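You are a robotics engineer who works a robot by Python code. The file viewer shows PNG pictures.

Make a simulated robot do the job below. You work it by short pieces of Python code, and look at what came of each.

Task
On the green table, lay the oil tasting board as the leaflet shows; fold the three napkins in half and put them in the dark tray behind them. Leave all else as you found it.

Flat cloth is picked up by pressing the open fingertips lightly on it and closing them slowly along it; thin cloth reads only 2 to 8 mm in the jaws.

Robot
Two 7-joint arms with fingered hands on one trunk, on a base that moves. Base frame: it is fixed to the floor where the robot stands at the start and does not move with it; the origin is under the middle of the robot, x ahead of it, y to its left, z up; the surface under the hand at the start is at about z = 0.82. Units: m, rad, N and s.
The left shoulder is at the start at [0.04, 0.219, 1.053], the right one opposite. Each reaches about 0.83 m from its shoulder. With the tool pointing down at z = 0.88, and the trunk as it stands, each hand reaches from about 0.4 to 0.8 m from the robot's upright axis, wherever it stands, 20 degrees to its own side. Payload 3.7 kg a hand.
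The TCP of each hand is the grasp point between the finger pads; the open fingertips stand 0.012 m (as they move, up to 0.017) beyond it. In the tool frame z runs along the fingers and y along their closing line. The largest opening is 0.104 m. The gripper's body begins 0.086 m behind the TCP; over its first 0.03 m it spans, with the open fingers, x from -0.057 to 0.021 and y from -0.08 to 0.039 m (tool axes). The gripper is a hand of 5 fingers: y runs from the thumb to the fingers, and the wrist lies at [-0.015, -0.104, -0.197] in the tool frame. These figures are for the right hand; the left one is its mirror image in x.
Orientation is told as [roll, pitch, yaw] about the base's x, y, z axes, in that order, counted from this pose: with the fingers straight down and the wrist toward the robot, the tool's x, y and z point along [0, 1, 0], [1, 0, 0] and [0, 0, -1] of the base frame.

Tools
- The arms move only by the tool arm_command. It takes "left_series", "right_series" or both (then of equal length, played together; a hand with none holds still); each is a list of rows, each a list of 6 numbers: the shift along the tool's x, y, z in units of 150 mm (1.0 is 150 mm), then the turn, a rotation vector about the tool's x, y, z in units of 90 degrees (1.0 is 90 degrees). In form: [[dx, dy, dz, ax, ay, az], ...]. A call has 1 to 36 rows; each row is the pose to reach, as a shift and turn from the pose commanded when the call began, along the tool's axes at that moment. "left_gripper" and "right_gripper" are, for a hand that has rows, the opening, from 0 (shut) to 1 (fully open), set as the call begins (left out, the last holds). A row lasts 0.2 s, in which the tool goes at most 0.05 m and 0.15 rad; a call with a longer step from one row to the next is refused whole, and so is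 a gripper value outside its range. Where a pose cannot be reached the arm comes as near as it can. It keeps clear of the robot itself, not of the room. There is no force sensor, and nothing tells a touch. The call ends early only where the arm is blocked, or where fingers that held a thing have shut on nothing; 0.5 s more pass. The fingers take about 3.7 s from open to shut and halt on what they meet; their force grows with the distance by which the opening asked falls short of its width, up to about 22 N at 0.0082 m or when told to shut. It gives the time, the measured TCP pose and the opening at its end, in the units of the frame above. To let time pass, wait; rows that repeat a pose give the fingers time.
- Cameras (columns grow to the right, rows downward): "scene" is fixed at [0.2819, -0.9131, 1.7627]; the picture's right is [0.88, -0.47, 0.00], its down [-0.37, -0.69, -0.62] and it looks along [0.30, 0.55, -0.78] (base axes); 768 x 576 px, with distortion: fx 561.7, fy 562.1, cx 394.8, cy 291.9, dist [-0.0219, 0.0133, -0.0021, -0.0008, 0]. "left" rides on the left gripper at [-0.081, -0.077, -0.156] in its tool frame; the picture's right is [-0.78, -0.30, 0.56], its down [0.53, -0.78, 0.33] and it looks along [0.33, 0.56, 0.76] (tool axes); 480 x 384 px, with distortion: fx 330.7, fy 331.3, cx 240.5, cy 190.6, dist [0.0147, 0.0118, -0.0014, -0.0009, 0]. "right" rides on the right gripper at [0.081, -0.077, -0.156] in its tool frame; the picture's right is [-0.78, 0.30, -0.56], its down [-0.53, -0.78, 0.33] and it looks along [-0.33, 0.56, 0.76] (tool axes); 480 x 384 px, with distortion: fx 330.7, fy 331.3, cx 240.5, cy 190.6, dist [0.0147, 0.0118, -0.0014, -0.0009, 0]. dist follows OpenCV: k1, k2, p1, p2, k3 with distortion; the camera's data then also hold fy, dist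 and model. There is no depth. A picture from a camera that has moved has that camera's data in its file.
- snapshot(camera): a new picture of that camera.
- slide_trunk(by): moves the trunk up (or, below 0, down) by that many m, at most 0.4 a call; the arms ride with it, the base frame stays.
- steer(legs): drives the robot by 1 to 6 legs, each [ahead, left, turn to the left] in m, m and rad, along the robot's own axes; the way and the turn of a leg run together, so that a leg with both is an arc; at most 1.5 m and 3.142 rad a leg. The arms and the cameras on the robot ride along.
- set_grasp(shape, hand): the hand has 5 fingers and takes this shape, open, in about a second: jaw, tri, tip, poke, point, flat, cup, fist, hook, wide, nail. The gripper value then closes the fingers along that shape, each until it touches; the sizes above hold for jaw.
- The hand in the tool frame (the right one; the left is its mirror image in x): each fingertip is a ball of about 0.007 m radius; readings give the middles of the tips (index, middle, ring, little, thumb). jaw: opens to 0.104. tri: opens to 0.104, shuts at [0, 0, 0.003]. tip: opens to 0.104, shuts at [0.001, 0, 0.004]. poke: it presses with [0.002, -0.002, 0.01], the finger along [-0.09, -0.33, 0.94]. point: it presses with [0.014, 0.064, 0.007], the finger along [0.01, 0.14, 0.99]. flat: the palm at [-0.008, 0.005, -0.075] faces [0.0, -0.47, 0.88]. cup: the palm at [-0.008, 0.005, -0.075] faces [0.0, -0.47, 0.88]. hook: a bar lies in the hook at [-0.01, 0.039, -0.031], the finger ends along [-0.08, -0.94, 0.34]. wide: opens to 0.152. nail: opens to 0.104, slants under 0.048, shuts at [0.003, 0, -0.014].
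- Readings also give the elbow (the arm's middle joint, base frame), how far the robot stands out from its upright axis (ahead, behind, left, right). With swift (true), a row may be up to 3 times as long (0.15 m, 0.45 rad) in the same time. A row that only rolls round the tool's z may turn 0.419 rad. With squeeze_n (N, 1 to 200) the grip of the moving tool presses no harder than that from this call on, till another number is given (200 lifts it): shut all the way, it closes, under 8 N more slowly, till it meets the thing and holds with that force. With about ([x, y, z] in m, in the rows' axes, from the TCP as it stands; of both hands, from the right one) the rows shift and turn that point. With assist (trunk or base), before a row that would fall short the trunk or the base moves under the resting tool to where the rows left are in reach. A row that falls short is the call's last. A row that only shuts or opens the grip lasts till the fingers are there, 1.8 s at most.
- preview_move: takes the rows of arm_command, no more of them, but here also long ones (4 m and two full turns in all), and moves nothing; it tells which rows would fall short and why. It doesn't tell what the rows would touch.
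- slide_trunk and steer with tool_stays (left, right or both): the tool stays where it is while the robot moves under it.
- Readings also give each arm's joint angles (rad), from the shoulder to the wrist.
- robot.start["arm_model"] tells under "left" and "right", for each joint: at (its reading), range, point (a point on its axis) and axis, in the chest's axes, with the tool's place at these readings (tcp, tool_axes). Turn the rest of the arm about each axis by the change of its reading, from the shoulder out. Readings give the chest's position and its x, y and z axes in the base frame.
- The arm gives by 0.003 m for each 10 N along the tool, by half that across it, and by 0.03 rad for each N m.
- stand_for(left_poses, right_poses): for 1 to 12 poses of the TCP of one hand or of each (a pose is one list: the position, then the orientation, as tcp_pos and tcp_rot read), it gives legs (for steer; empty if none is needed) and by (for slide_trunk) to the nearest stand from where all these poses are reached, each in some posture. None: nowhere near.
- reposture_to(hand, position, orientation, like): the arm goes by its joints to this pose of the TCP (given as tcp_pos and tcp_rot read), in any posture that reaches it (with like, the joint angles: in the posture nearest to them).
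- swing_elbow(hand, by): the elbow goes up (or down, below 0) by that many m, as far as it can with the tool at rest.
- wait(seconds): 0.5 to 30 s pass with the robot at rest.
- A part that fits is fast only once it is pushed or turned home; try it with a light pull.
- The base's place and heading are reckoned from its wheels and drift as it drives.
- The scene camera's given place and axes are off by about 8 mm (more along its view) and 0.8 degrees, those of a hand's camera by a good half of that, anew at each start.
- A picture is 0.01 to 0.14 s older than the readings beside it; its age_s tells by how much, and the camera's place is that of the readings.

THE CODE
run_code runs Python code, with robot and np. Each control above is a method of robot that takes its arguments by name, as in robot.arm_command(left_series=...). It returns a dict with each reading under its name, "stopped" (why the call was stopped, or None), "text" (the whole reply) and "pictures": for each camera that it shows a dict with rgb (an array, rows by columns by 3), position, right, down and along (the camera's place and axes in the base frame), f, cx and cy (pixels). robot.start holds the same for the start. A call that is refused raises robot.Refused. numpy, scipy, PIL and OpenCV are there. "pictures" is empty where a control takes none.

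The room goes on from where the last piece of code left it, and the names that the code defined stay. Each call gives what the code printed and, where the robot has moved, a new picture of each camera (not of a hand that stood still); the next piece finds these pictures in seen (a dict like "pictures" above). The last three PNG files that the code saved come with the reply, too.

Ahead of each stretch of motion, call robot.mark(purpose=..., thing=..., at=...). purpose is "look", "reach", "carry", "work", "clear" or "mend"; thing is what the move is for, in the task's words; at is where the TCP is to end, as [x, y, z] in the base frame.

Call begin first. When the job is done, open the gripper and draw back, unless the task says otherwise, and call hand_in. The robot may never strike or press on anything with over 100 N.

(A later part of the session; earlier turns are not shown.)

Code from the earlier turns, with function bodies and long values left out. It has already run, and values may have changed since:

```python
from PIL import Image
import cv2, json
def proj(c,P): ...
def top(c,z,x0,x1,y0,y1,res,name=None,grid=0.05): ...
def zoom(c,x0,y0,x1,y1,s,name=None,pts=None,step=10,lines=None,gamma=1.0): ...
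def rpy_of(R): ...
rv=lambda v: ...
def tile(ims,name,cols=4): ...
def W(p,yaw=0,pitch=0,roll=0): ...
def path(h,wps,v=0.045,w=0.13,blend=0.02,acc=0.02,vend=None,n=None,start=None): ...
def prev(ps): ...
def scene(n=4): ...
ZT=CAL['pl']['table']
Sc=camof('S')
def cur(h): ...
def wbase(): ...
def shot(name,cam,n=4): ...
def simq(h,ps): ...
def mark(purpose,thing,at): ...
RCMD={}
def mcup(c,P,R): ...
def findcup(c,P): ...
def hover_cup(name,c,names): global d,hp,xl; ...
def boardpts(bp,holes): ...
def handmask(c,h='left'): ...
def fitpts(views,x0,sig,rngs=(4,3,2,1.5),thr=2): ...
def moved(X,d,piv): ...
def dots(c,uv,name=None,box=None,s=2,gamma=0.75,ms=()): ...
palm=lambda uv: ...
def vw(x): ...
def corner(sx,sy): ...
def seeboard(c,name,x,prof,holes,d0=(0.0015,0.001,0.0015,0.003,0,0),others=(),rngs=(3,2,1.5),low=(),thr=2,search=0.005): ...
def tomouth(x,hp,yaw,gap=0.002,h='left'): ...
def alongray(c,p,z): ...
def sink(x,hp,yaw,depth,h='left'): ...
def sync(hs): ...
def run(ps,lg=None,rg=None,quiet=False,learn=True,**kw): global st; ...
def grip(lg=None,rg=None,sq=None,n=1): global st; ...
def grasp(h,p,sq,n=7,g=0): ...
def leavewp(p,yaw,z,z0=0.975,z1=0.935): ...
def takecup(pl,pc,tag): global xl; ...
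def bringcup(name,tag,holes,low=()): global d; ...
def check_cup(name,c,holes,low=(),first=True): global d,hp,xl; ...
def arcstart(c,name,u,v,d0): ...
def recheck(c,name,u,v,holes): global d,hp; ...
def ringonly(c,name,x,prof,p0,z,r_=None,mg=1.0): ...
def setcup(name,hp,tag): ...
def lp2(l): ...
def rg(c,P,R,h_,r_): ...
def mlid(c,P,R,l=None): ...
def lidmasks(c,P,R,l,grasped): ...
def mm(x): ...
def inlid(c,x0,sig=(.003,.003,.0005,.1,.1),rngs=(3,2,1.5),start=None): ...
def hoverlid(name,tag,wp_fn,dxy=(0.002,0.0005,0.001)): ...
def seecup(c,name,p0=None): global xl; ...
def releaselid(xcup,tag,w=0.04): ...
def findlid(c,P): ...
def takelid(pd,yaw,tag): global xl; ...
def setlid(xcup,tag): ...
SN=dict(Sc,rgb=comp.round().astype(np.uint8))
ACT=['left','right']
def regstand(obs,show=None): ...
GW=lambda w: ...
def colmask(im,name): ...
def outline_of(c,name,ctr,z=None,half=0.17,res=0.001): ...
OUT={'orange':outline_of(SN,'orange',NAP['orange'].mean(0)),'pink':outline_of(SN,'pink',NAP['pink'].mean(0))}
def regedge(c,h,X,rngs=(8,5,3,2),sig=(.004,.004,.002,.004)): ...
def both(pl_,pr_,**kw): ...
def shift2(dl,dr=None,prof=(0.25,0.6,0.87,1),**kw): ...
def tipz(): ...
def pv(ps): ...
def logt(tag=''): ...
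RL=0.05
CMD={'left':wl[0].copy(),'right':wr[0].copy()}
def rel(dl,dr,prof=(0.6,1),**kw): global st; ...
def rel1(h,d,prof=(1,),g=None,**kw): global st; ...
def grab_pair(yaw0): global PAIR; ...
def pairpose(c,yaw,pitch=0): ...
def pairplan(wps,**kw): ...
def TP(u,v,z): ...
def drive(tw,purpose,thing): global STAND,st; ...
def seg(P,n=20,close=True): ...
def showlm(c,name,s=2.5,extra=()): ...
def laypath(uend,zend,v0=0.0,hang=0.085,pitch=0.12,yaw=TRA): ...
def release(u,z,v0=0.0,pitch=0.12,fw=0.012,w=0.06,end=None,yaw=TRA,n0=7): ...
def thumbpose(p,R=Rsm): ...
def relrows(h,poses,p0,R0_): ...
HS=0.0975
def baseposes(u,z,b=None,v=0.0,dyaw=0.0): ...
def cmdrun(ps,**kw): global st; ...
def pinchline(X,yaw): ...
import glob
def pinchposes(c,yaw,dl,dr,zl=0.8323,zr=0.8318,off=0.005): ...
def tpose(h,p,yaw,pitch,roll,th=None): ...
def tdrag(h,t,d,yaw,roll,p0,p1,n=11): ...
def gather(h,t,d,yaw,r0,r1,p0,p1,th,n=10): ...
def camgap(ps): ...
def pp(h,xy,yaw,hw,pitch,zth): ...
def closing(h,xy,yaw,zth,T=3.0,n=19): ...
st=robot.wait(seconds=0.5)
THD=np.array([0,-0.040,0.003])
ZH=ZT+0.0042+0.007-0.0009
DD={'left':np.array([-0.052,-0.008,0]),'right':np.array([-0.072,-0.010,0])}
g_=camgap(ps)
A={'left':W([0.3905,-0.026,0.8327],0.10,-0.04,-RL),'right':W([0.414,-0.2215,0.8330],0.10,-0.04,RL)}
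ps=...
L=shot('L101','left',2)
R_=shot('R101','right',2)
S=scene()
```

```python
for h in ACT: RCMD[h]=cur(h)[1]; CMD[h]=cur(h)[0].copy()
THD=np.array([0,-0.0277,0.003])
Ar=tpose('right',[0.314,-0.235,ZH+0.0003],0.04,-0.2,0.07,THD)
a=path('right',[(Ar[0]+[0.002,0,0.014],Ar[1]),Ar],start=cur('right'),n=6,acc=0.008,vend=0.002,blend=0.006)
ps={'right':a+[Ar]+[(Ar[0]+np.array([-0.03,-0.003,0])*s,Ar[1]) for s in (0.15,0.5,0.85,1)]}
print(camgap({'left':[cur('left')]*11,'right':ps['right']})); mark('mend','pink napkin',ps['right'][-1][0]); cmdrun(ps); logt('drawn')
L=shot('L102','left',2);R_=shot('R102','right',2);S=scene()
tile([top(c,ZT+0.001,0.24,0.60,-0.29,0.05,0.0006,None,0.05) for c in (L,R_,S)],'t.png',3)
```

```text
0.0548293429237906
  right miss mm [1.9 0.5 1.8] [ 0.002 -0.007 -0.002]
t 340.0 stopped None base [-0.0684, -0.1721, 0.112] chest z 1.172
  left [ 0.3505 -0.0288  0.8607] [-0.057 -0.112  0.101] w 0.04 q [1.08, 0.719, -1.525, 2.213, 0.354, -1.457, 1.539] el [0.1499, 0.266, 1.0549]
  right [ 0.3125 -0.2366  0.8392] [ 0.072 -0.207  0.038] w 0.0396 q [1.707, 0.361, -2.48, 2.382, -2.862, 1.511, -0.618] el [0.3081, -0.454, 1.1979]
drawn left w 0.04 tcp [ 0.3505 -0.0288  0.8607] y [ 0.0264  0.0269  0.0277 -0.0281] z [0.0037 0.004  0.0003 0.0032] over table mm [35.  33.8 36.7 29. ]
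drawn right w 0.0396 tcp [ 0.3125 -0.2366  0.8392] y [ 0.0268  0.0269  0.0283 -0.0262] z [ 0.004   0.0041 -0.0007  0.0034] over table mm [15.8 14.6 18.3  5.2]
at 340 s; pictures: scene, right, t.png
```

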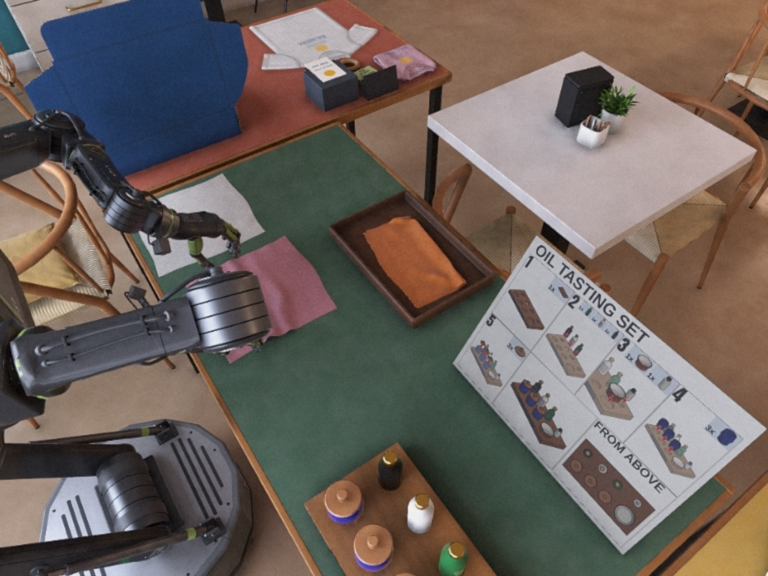

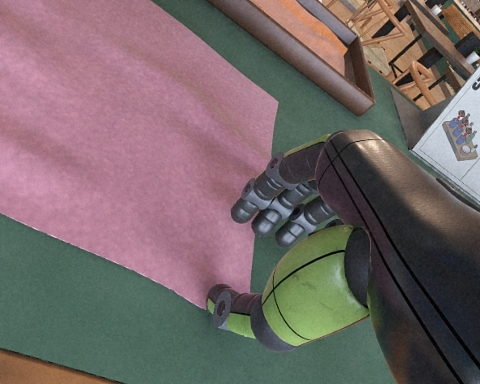

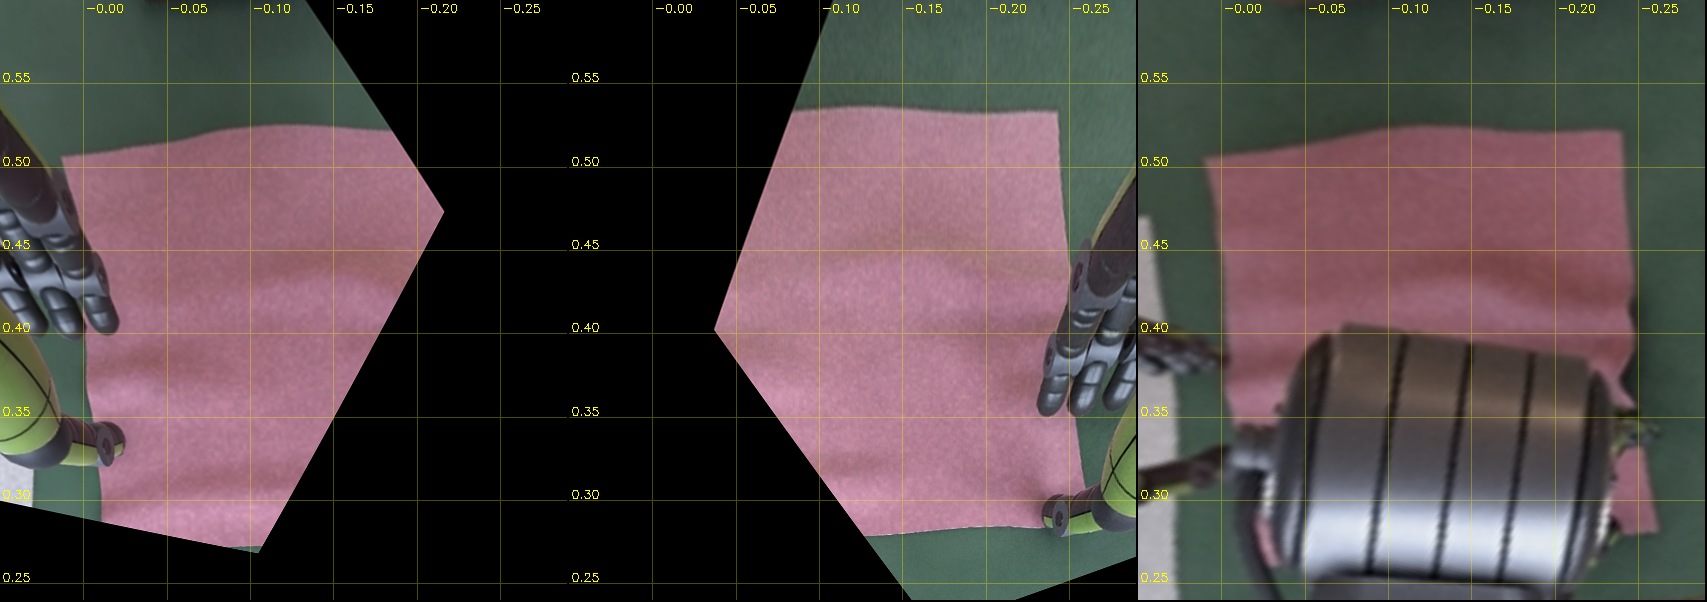

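```python
A={'left':W([0.3885,-0.026,0.8329],0.08,-0.04,-RL),'right':W([0.406,-0.2225,0.8333],0.08,-0.04,RL)}
ps={'left':path('left',[(A['left'][0]+[0,0,0.022],A['left'][1]),A['left']],start=(CMD['left'],RCMD['left']),n=10,acc=0.01,vend=0.002,blend=0.008),
    'right':path('right',[(CMD['right']+[0.002,0,0.02],RCMD['right']),(A['right'][0]+[0,0,0.022],A['right'][1]),A['right']],start=(CMD['right'],RCMD['right']),n=10,acc=0.01,vend=0.002,blend=0.008)}
print(camgap(ps)); mark('reach','pink napkin',A['left'][0]); cmdrun(ps); logt('press')
L=shot('L103','left',2);R_=shot('R103','right',2);S=scene()
tile([top(c,ZT+0.001,0.24,0.60,-0.29,0.05,0.0006,None,0.05) for c in (L,R_,S)],'t.png',3)
```

```text
0.05109722911189999
  left miss mm [0.2 0.1 1.5] [ 0.    -0.002 -0.003]
  right miss mm [-0.   0.1  1.6] [-0.003  0.002  0.001]
t 342.5 stopped None base [-0.0685, -0.1721, 0.112] chest z 1.1722
  left [ 0.3887 -0.0259  0.8344] [-0.05  -0.042  0.077] w 0.0403 q [1.093, 0.675, -1.511, 2.004, 0.459, -1.309, 1.426] el [0.1599, 0.256, 1.0539]
  right [ 0.406  -0.2224  0.8349] [ 0.047 -0.038  0.081] w 0.041 q [1.672, 0.536, -2.215, 2.026, -2.562, 1.094, -1.164] el [0.2939, -0.5029, 1.1889]
press left w 0.0403 tcp [ 0.3887 -0.0259  0.8344] y [ 0.0264  0.0269  0.0277 -0.0281] z [0.0037 0.004  0.0003 0.0032] over table mm [6.8 5.6 8.6 4.7]
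press right w 0.041 tcp [ 0.406  -0.2224  0.8349] y [ 0.0268  0.0269  0.0283 -0.0284] z [ 0.004   0.0041 -0.0007  0.0036] over table mm [ 6.9  6.  10.   4.9]
at 342 s; pictures: scene, right, left, t.png
```

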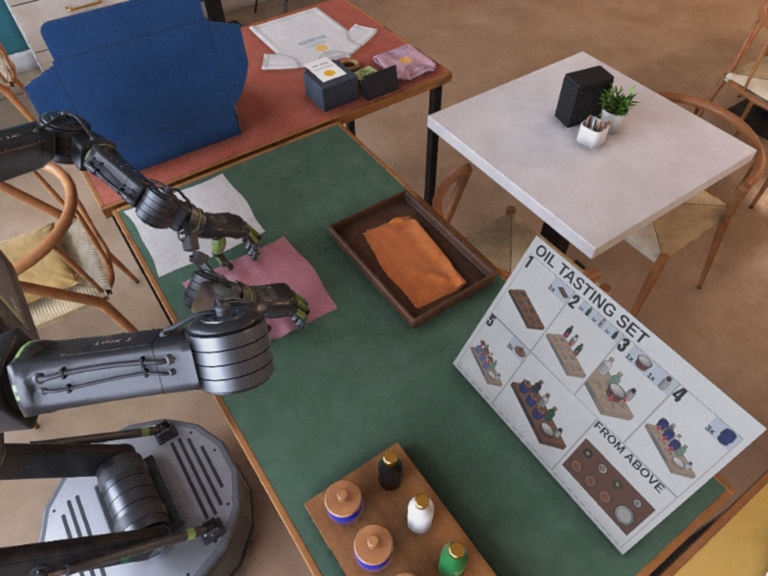

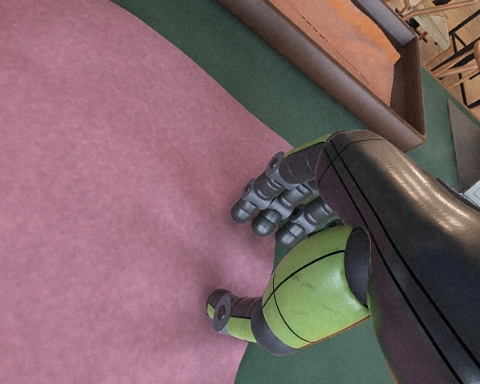

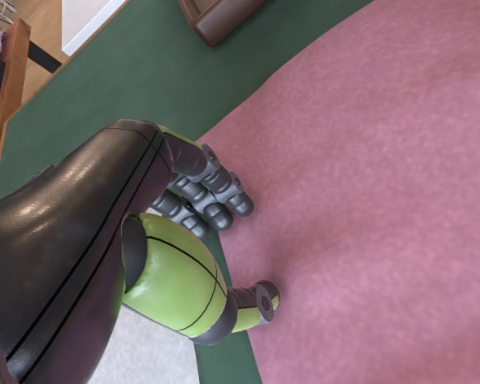

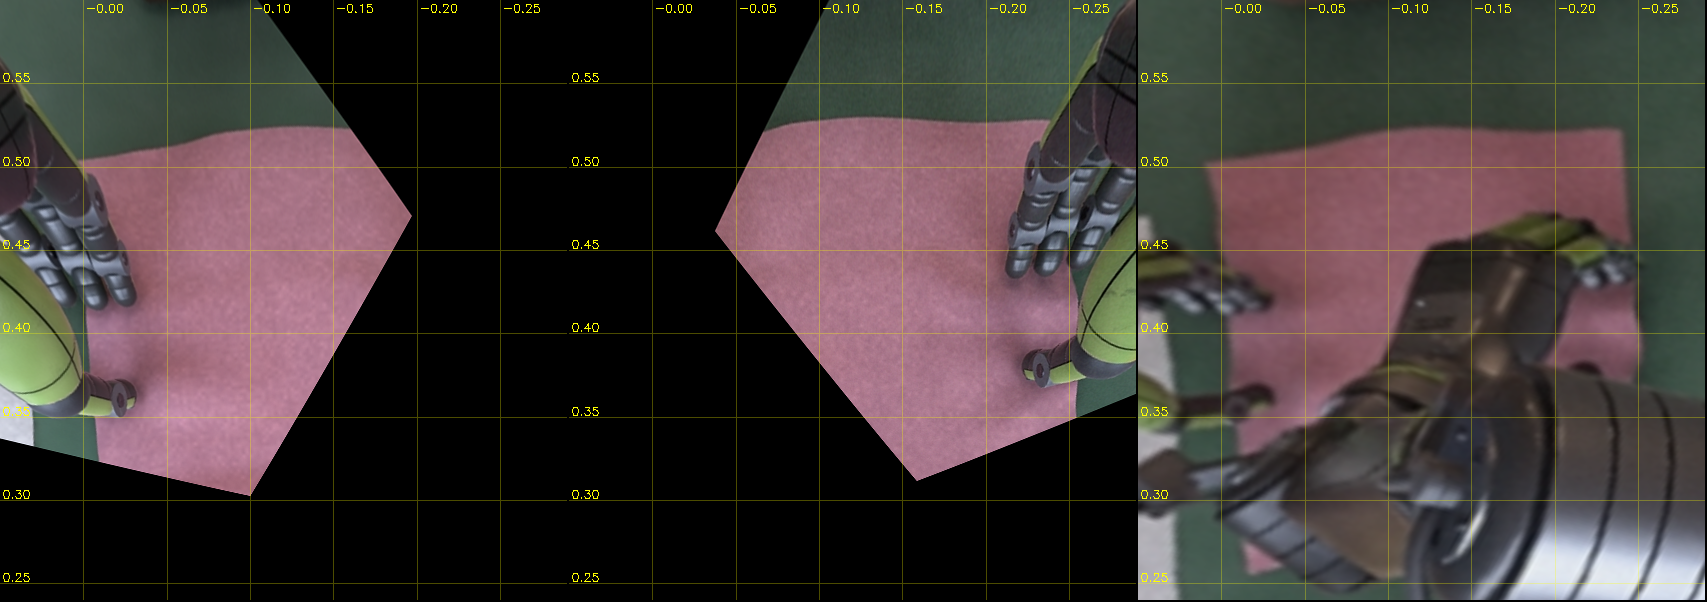

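```python
A2={'left':W([0.3885,-0.026,0.8329],0.08,-0.022,-RL),'right':W([0.406,-0.2225,0.8333],0.08,-0.022,RL)}
mark('work','pink napkin',A2['left'][0]); cmdrun({h:[A2[h]]*10 for h in ACT},left_gripper=0.0,right_gripper=0.0,squeeze_n=12); logt('shut')
L=shot('L104','left',2);R_=shot('R104','right',2);S=scene()
tile([top(c,ZT+0.001,0.24,0.60,-0.29,0.05,0.0006,None,0.05) for c in (L,R_,S)],'t.png',3)
tile([zoom(L,180,150,400,350,4,step=20),zoom(R_,85,150,305,350,4,step=20)],'z.png',2)
```

```text
left miss mm [-0.2  0.  -0.1] [-0.003 -0.001 -0.004]
  right miss mm [ 0.2 -0.2  0.1] [0.004 0.002 0.003]
t 345.0 stopped stopped in row 10 (right hand): the held thing left the tool; the commanded pose is now the measured one base [-0.0685, -0.1721, 0.112] chest z 1.1721
  left [ 0.3883 -0.026   0.8328] [-0.053 -0.022  0.076] w 0.0 q [1.094, 0.675, -1.508, 1.997, 0.483, -1.307, 1.415] el [0.1611, 0.2561, 1.0549]
  right [ 0.4062 -0.2227  0.8334] [ 0.054 -0.021  0.083] w 0.0 q [1.674, 0.541, -2.215, 2.019, -2.545, 1.073, -1.176] el [0.293, -0.5041, 1.19]
['stopped in row 10 (right hand): the held thing left the tool; the commanded pose is now the measured one']
shut left w 0.0 tcp [ 0.3883 -0.026   0.8328] y [-0.0017 -0.0027  0.0004 -0.0099] z [ 0.0031  0.003  -0.0002  0.0021] over table mm [4.6 3.9 6.3 5.1]
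shut right w 0.0 tcp [ 0.4062 -0.2227  0.8334] y [-0.0016 -0.0031  0.0002 -0.0099] z [0.0026 0.0018 0.0002 0.0008] over table mm [5.7 5.6 6.3 7. ]
at 345 s; pictures: scene, right, left, t.png, z.png
```

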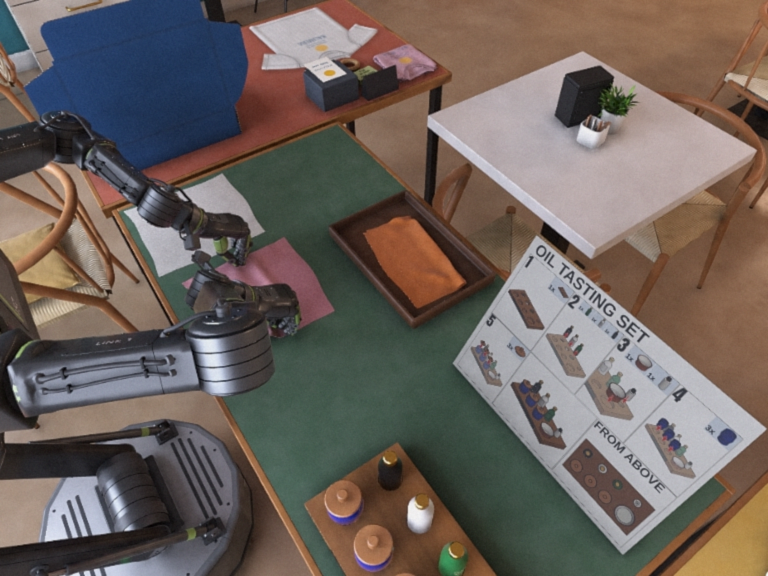

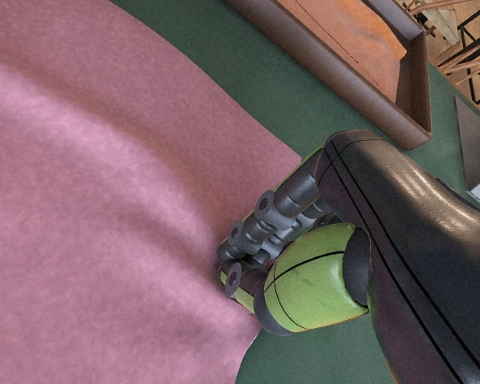

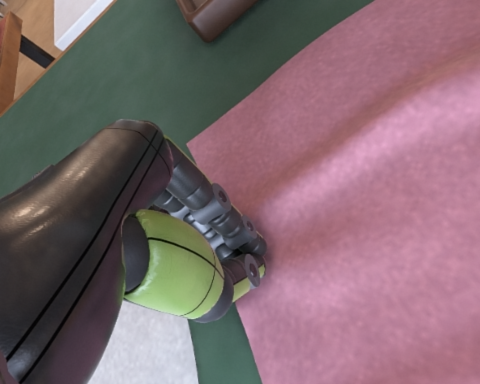

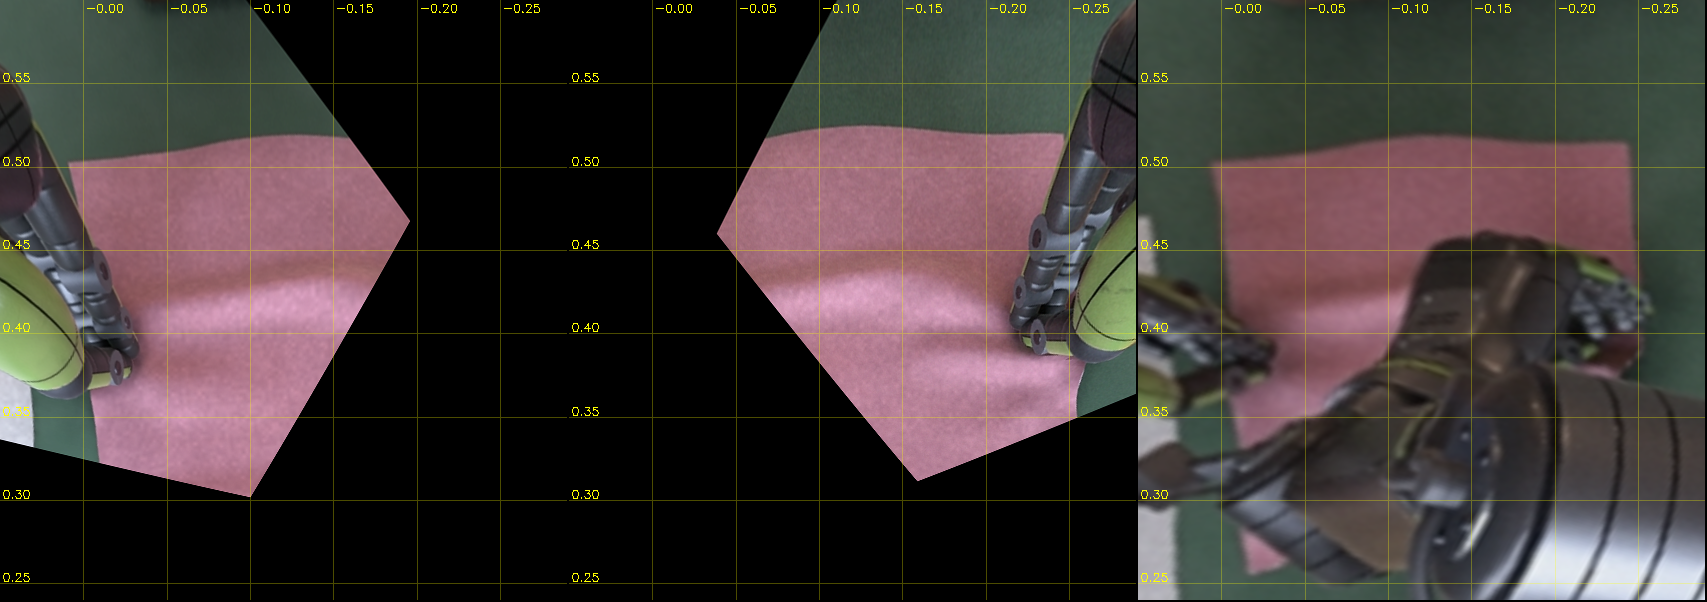

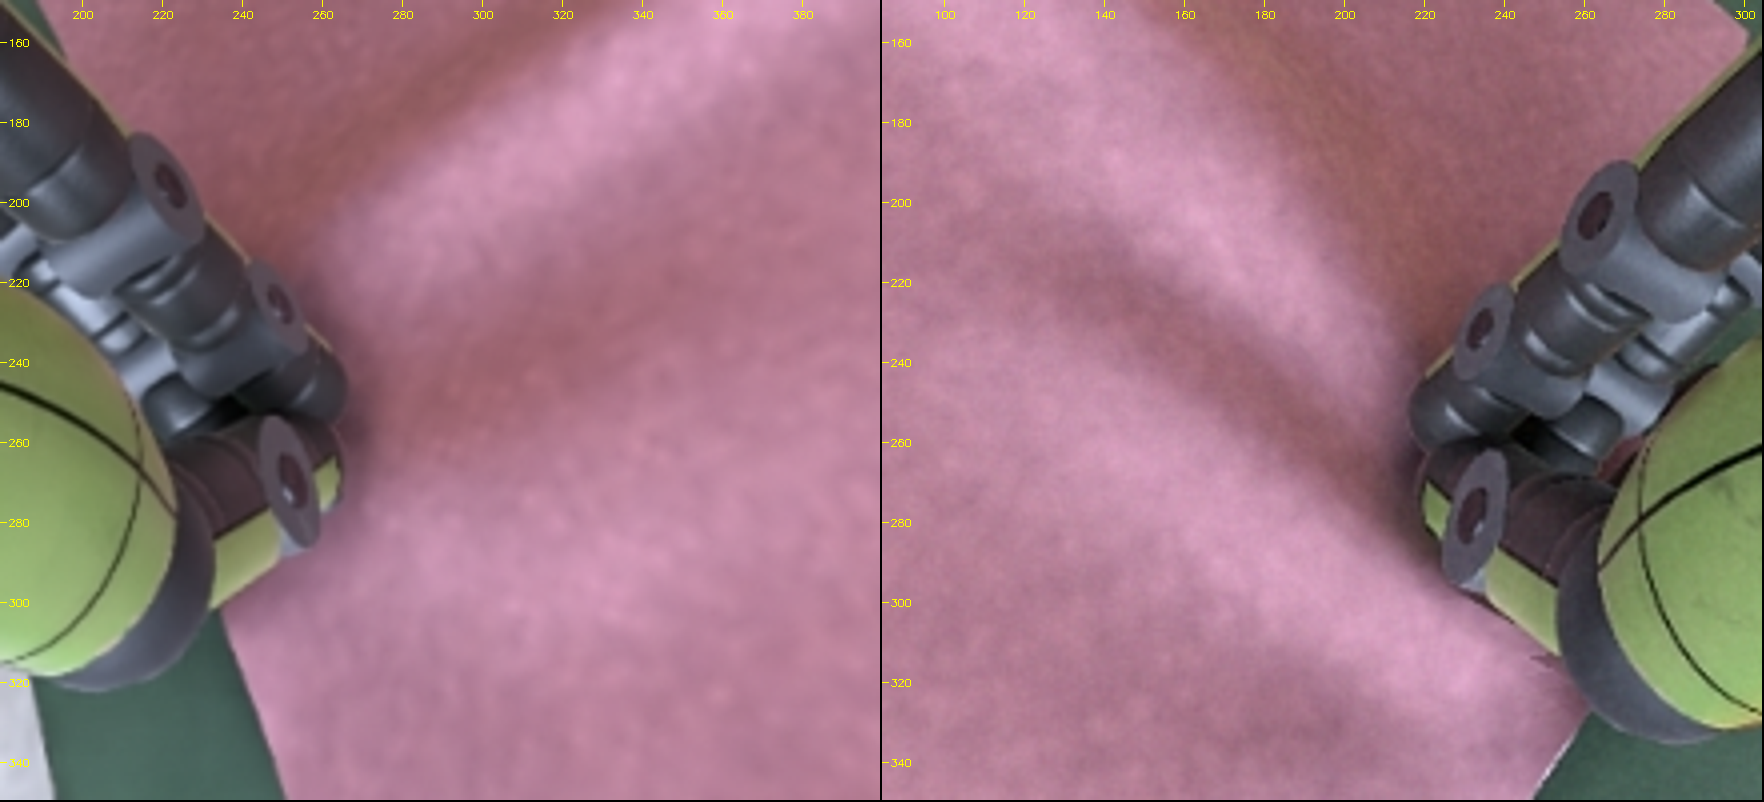

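```python
for h in ACT: RCMD[h]=cur(h)[1]; CMD[h]=cur(h)[0].copy()
PINKREF=S
d=dict(Sc); d['rgb']=np.array(Image.open(sorted(glob.glob('pics/*_scene.png'),key=lambda f:int(f.split('/')[1].split('_')[0]))[-1]).convert('RGB'))
for c,nm in((SN,'SN'),):
    X=outline_of(c,'white',(0.333,0.159)); print(len(X)); wc,wy=pinchline(X,0.08); print(wc,wy)
OUT['white']=X
im=top(SN,ZT+0.001,0.15,0.52,-0.03,0.35,0.0005,None,0.05)
for p in X[::3]: cv2.circle(im,(int((0.35-p[1])/0.0005),int((0.52-p[0])/0.0005)),1,(255,0,0),-1)
Image.fromarray(im).save('t.png')
WB=np.array([-0.06,-0.17,0.52])
def tobase(P,bfrom,bto):
    Rz=rv([0,0,bto[2]-bfrom[2]]); return {h:(Rz@(p-[bfrom[0],bfrom[1],0])+[bto[0],bto[1],0],Rz@R) for h,(p,R) in P.items()}
u=np.array([np.cos(wy),np.sin(wy),0]); v=np.array([-np.sin(wy),np.cos(wy),0])
PW={h:W(np.r_[wc[:2],0.885]+v*s*HS,wy,-0.025,-s*RL) for h,s in(('left',1),('right',-1))}
E=tobase(PW,WB,wbase())
ps={h:path(h,[(CMD[h]+[0,0,0.04],RCMD[h]),E[h]],start=cur(h),n=9,blend=0.012) for h in ACT}
print(camgap(ps)); prev(ps)
for h in ACT:
    T=simq(h,ps[h]); el=T[-1][2]; b=wbase(); print(h,'elbow after the turn',(rv([0,0,WB[2]-b[2]])@(el-[b[0],b[1],0])+[WB[0],WB[1],0]).round(3))
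```

```text
1192
width 0.11049258726053901 far/near [[ 0.0632 -0.0628]
 [ 0.0895 -0.0245]]
[0.3573 0.1877 0.8194] 0.24538065373433288
0.04877702238027844
preview 9 rows: ['every row is in reach']
sim left n 9 err 0.0001 min elbow z 1.06 lim 0.50 end [ 1.26  0.86 -1.45  1.68  0.99 -0.9   0.69] [0.12 0.3  1.11]
left elbow after the turn [-0.066  0.343  1.108]
sim right n 9 err 0.0002 min elbow z 1.19 lim 0.34 end [ 1.7   0.14 -2.03  1.67 -2.18  1.29 -1.12] [ 0.31 -0.37  1.2 ]
right elbow after the turn [ 0.368 -0.207  1.204]
at 345 s; pictures: scene, t.png
```

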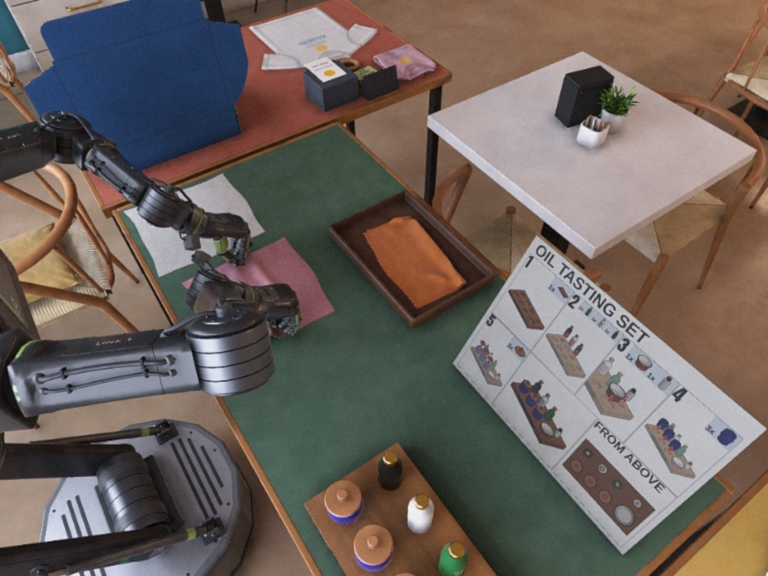

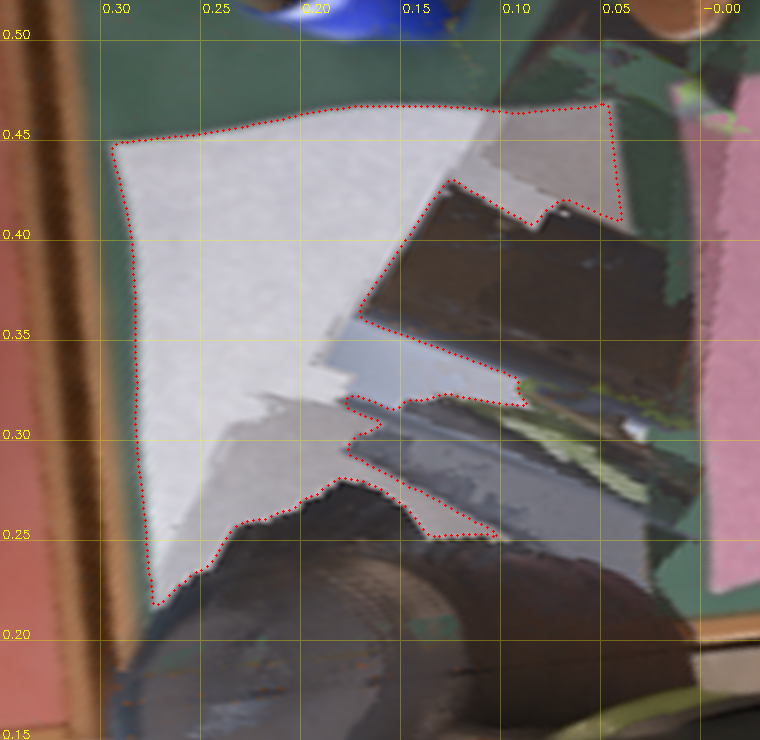

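```python
fs_=sorted(glob.glob('pics/*_scene.png'),key=lambda f:int(f.split('/')[1].split('_')[0])); best=[]
for f in fs_[-260:]:
    d=dict(Sc); d['rgb']=np.array(Image.open(f).convert('RGB')); im=top(d,ZT+0.001,0.18,0.49,0.01,0.31,0.002,None,0); best.append((int(colmask(im,'white').sum()),f))
best.sort(reverse=True); print(best[:8])
d=dict(Sc); d['rgb']=np.mean([np.array(Image.open(f).convert('RGB')).astype(float) for _,f in best[:5]],0).round().astype(np.uint8)
X=outline_of(d,'white',(0.333,0.159)); wc,wy=pinchline(X,0.08); print(wc,wy); OUT['white']=X
ims=[]
for c in (d,S):
    im=top(c,ZT+0.001,0.15,0.52,-0.03,0.35,0.0006,None,0.05)
    for p in X[::6]: cv2.circle(im,(int((0.35-p[1])/0.0006),int((0.52-p[0])/0.0006)),1,(255,0,0),-1)
    ims.append(im)
tile(ims,'t.png',2)
```

```text
[(16015, 'pics/791_scene.png'), (16015, 'pics/790_scene.png'), (16010, 'pics/792_scene.png'), (16007, 'pics/793_scene.png'), (16006, 'pics/789_scene.png'), (16002, 'pics/795_scene.png'), (16001, 'pics/850_scene.png'), (15999, 'pics/838_scene.png')]
width 0.2534705948842837 far/near [[ 0.1276 -0.1228]
 [ 0.1277 -0.1235]]
[0.3343 0.1549 0.8194] 0.07850411300552408
at 345 s; pictures: t.png
```

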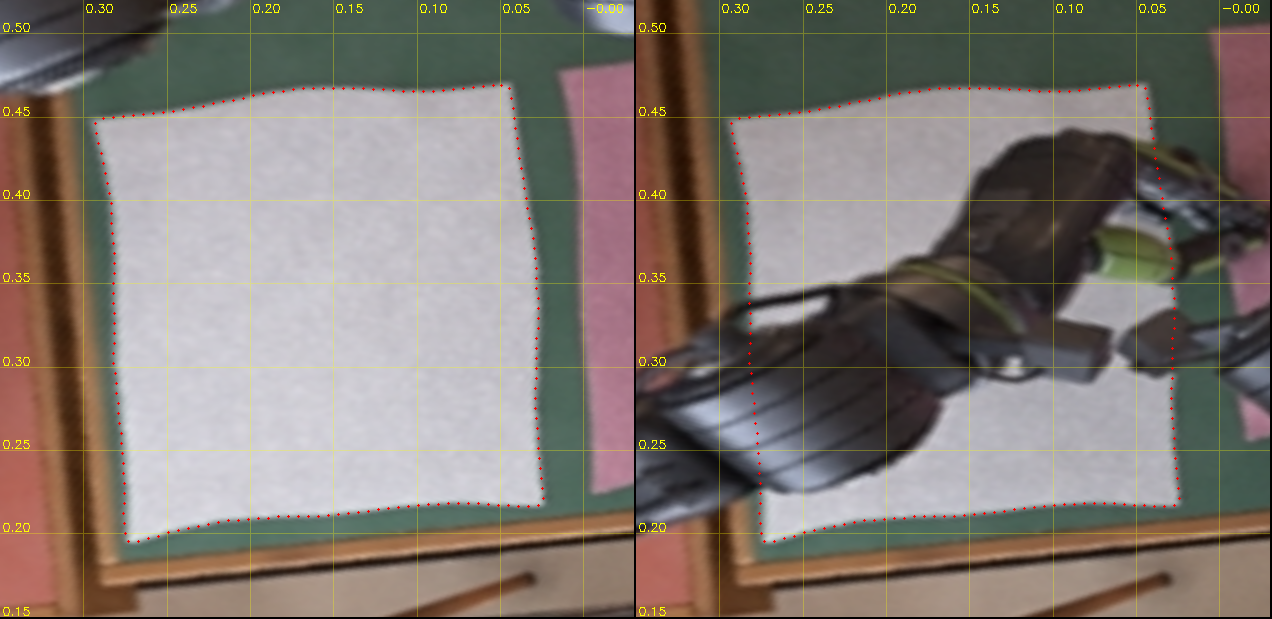

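```python
u=np.array([np.cos(wy),np.sin(wy),0]); v=np.array([-np.sin(wy),np.cos(wy),0]); HS=0.0985
PW={h:W(np.r_[wc[:2],0.885]+v*s*HS,wy,-0.025,-s*RL) for h,s in(('left',1),('right',-1))}
E=tobase(PW,WB,wbase())
ps={h:path(h,[(CMD[h]+[0,0,0.04],RCMD[h]),E[h]],start=cur(h),n=9,blend=0.012) for h in ACT}
print(camgap(ps)); mark('reach','white napkin',PW['left'][0])
if cmdrun(ps,left_gripper=GW(0.054),right_gripper=GW(0.054),squeeze_n=200) and not st['stopped']:
    L=shot('L105','left',2);R_=shot('R105','right',2)
    tile([top(c,ZT+0.001,0.24,0.60,-0.29,0.05,0.0006,None,0.05) for c in (L,R_,scene())],'t.png',3)
```

```text
0.04739897411419804
  left miss mm [0.2 0.2 0.1] [-0.001  0.001 -0.002]
  right miss mm [-0.2  0.3 -0.7] [-0.002  0.001  0.003]
t 348.1 stopped None base [-0.0685, -0.1721, 0.112] chest z 1.1718
  left [0.4502 0.065  0.8851] [-0.051 -0.024 -0.33 ] w 0.0533 q [1.279, 0.89, -1.471, 1.751, 1.073, -0.857, 0.557] el [0.1298, 0.3039, 1.112]
  right [ 0.3863 -0.1214  0.8843] [ 0.048 -0.024 -0.325] w 0.0536 q [1.674, 0.145, -1.986, 1.845, -2.164, 1.522, -0.867] el [0.315, -0.3789, 1.1971]
at 348 s; pictures: scene, right, left, t.png
```

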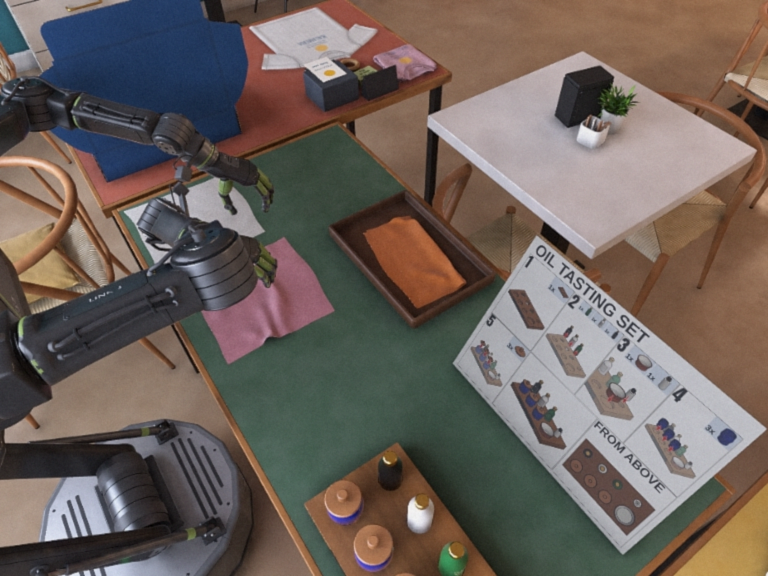

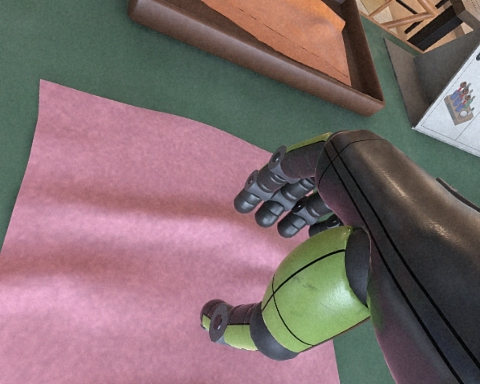

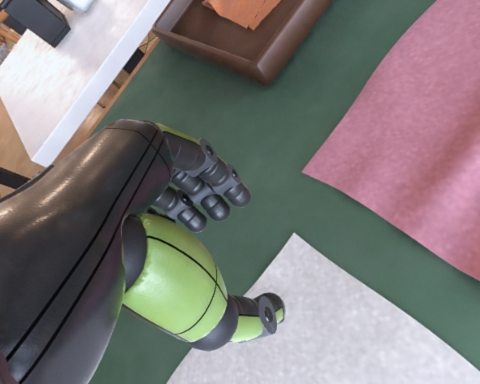

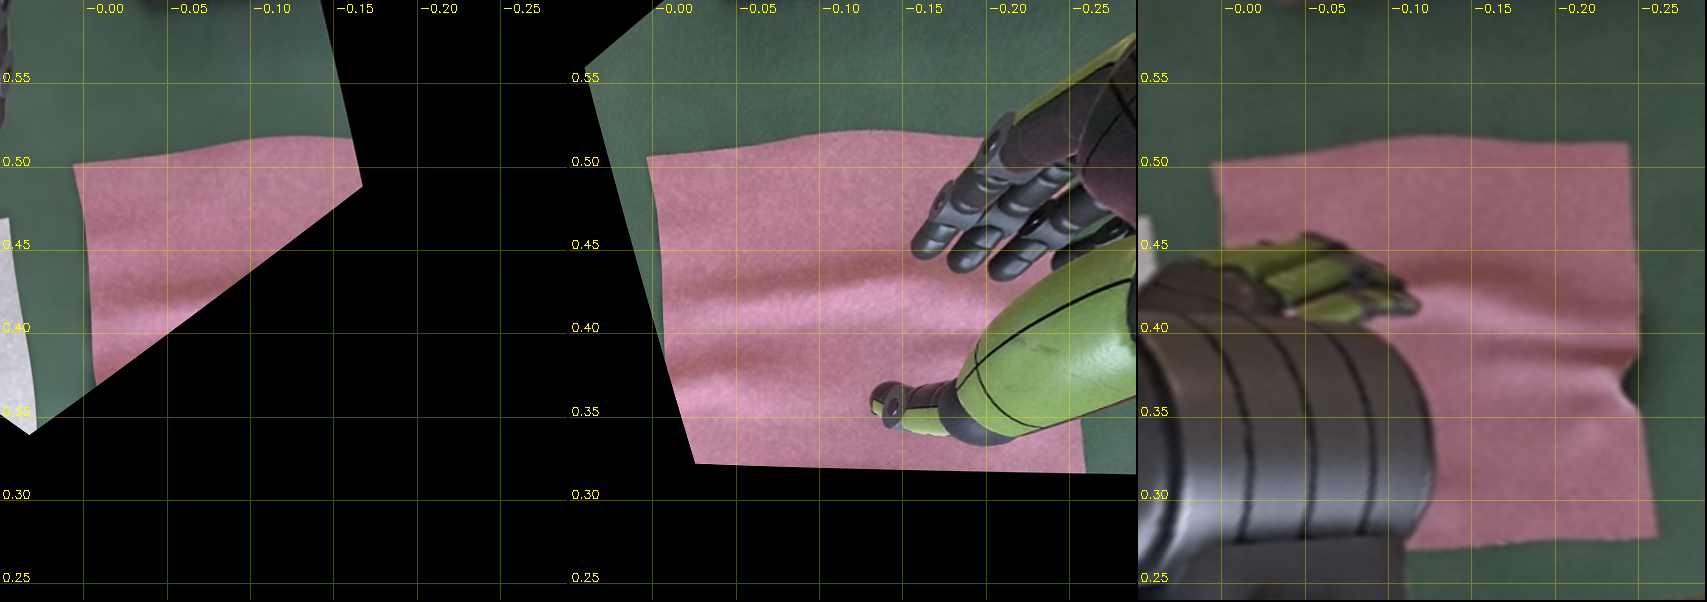

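```python
drive(WB+[0,0,0.01],'reach','white napkin')
L=shot('L106','left');R_=shot('R106','right');S=scene()
showlm(L,'l.png',2,extra=[OUT['white']]); showlm(R_,'r.png',2,extra=[OUT['white']]);
```

```text
leg [ 0.012 -0.003  0.416]
t 349.8 stopped None base [-0.0553, -0.1698, 0.521] chest z 1.1721
  left [0.3232 0.2538 0.8852] [-0.051 -0.025  0.081] w 0.0533 q [1.278, 0.89, -1.471, 1.751, 1.073, -0.857, 0.559] el [-0.066, 0.3441, 1.1121]
  right [0.3404 0.0571 0.8844] [ 0.048 -0.025  0.086] w 0.0536 q [1.674, 0.147, -1.986, 1.847, -2.166, 1.522, -0.867] el [0.3779, -0.2091, 1.197]
world base [-0.0591 -0.1688  0.5226]
at 350 s; pictures: scene, right, left, l.png, r.png
```

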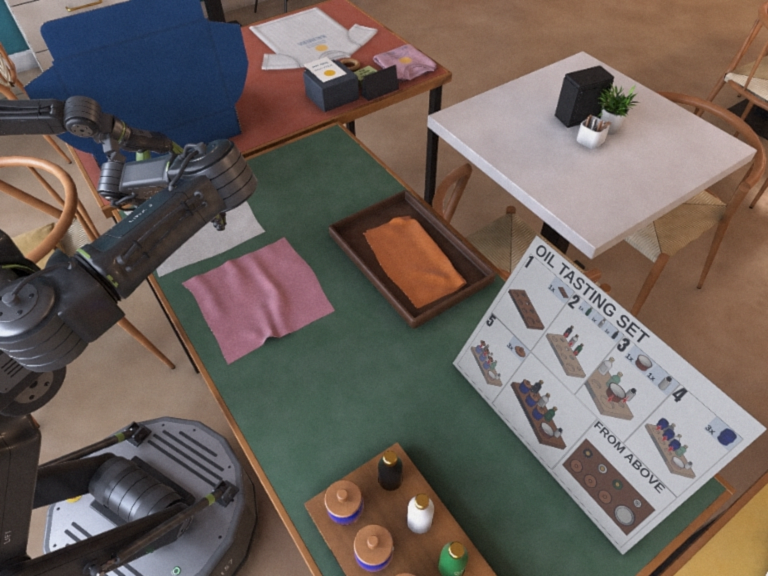

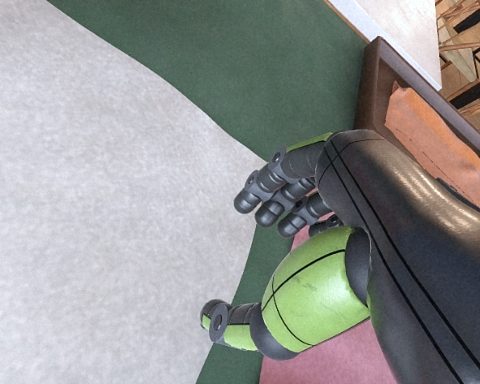

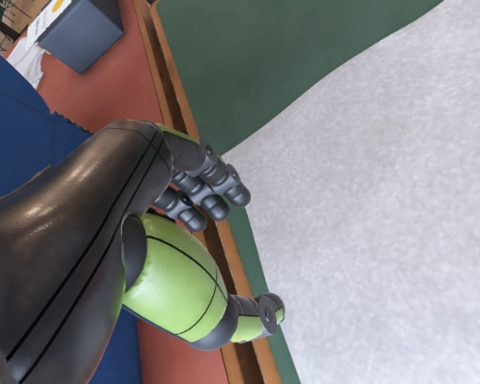

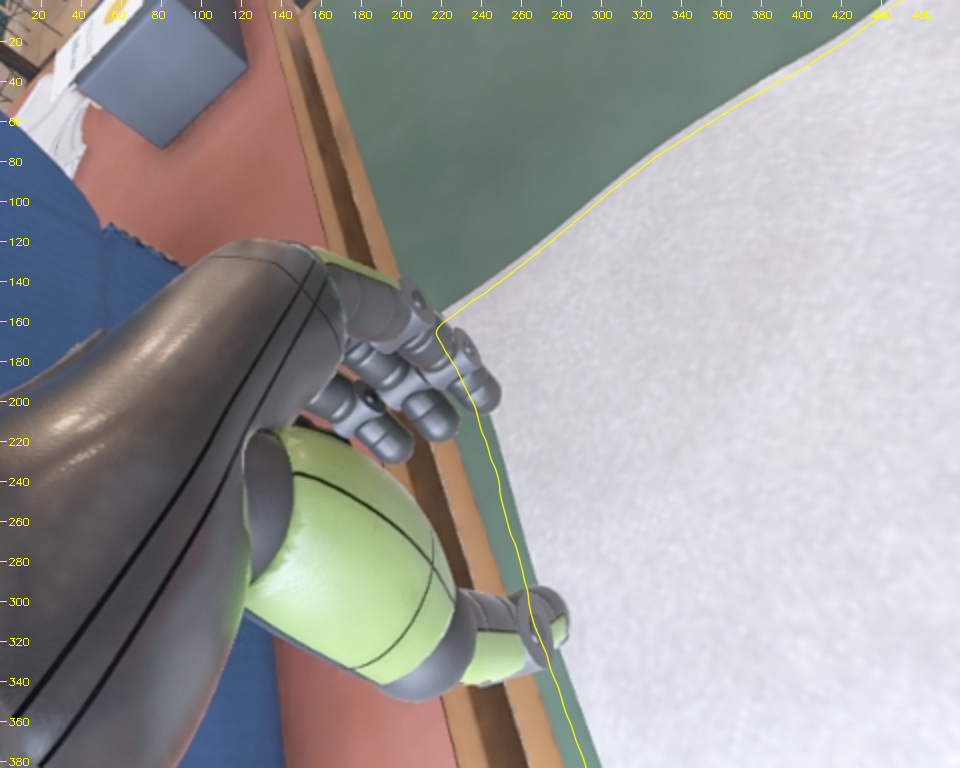

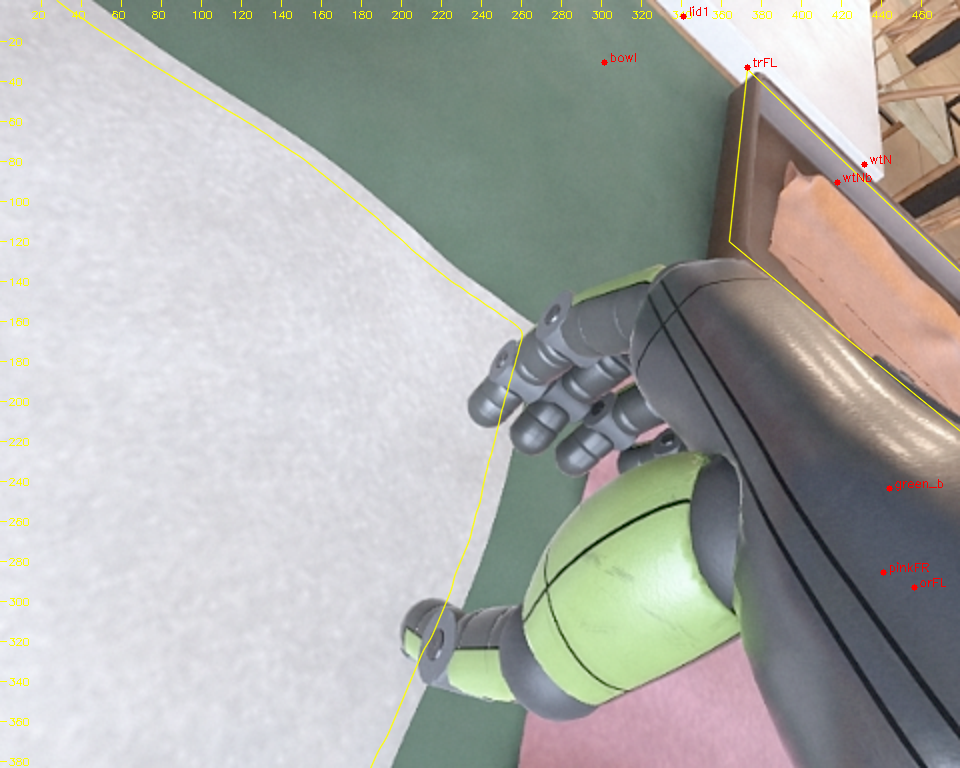

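```python
DW={}
for c,h in((L,'left'),(R_,'right')):
    d,_=regedge(c,h,OUT['white'],rngs=(16,10,6,3,2),sig=(.015,.015,.0015,.03)); print(h,np.round(d,4)); DW[h]=(d,c['tcp'].copy())
ims=[]
for c,h in((L,'left'),(R_,'right')): ims.append(zoom(c,0,0,480,384,2,None,step=0,lines=[proj(c,moved(OUT['white'],*DW[h]))]))
tile(ims,'t.png',2)
for h,s in(('left',1),('right',-1)): print(h,moved(np.array([wc+v*s*HS]),*DW[h])[0].round(4),wy+DW[h][0][3])
```

```text
fit n 69 inl 1.00 med 0.24px x [ 0.0047 -0.0053  0.0002 -0.0041] sd [0.0012 0.0006 0.0013 0.0027]
left [ 0.0047 -0.0053  0.0002 -0.0041]
fit n 59 inl 0.98 med 0.13px x [ 0.0084 -0.0075 -0.0001 -0.0158] sd [0.0013 0.0006 0.0012 0.0028]
right [ 0.0084 -0.0075 -0.0001 -0.0158]
left [0.3312 0.2479 0.8196] 0.07440336550050153
right [0.3504 0.0492 0.8193] 0.06272874699283108
at 350 s; pictures: t.png
```

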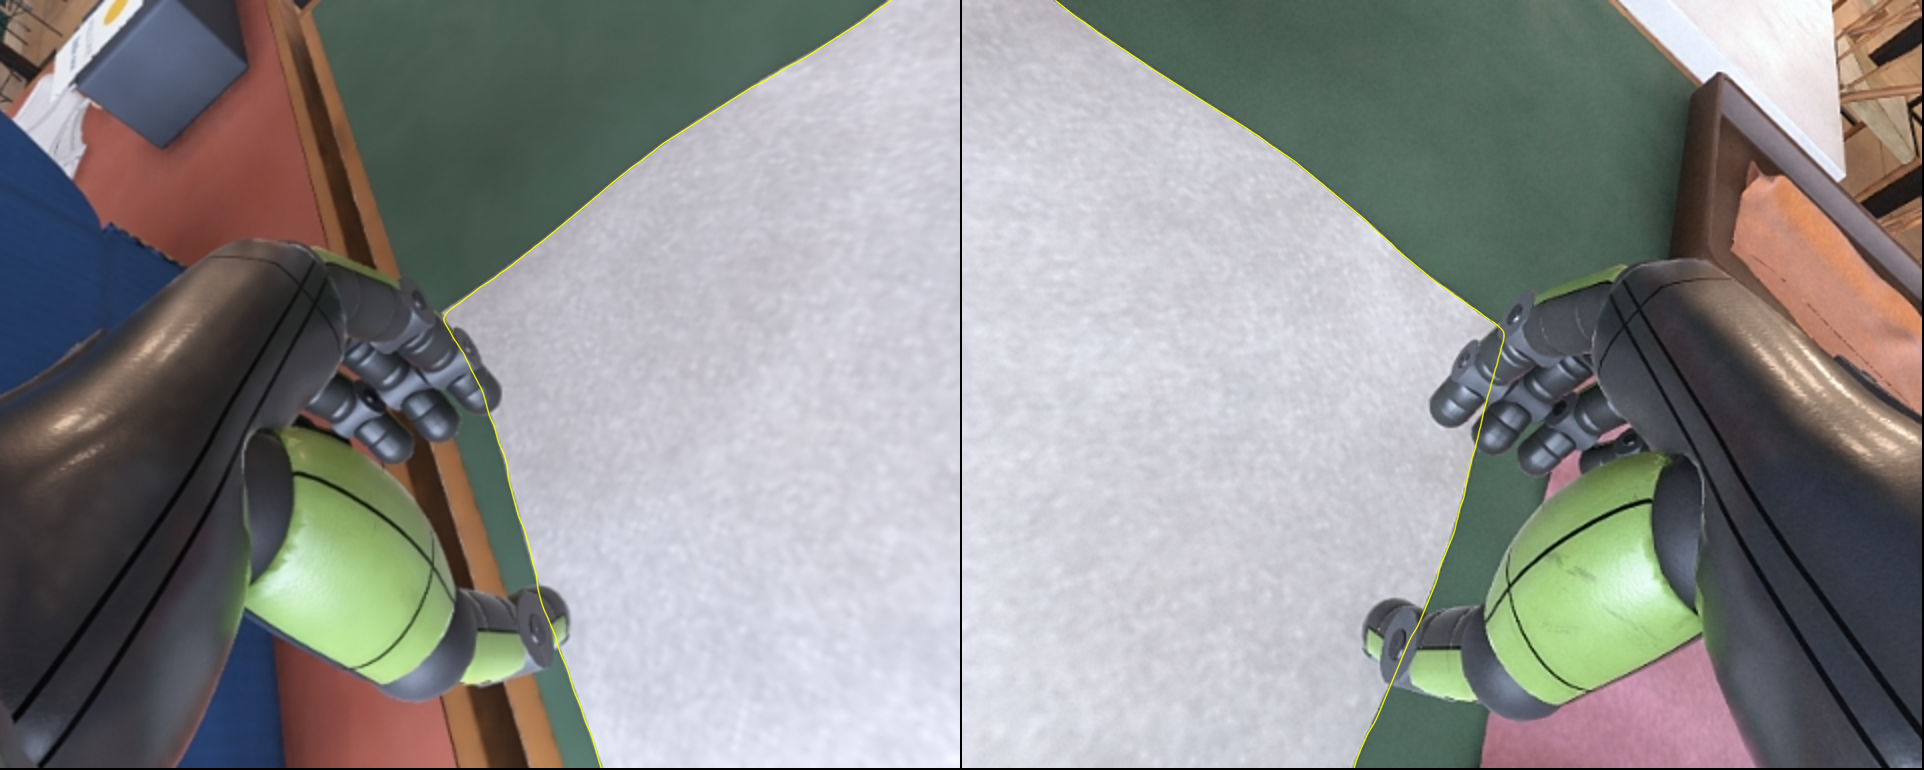

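```python
for h in ACT: RCMD[h]=cur(h)[1]; CMD[h]=cur(h)[0].copy()
A={'left':W([0.3305,0.2479,0.8327],0.072,-0.022,-RL),'right':W([0.3495,0.0492,0.8330],0.072,-0.022,RL)}
ps={h:path(h,[A[h]],start=cur(h),v=0.02,acc=0.008,vend=0.002,n=8) for h in ACT}
print(camgap(ps)); mark('reach','white napkin',A['left'][0]); cmdrun(ps); logt('press')
```

```text
0.05160569978890491
  left miss mm [ 0.2 -0.4  1.6] [-0.001 -0.001  0.002]
  right miss mm [0.1 0.2 1.4] [-0.003 -0.    -0.002]
t 351.8 stopped None base [-0.0552, -0.1698, 0.521] chest z 1.1721
  left [0.3307 0.2475 0.8343] [-0.051 -0.023  0.074] w 0.0536 q [1.183, 0.831, -1.491, 1.667, 0.988, -0.771, 0.567] el [-0.0541, 0.335, 1.0881]
  right [0.3496 0.0494 0.8344] [ 0.047 -0.022  0.07 ] w 0.0536 q [1.581, 0.145, -2.061, 1.787, -2.258, 1.466, -0.831] el [0.379, -0.2088, 1.1671]
press left w 0.0536 tcp [0.3307 0.2475 0.8343] y [ 0.0337  0.0337  0.0343 -0.0348] z [0.0032 0.0034 0.0008 0.0031] over table mm [6.8 5.7 7.5 5. ]
press right w 0.0536 tcp [0.3496 0.0494 0.8344] y [ 0.0342  0.0331  0.0351 -0.0349] z [0.0047 0.0036 0.     0.0028] over table mm [5.4 5.6 8.5 5.5]
at 352 s; pictures: scene, right, left
```

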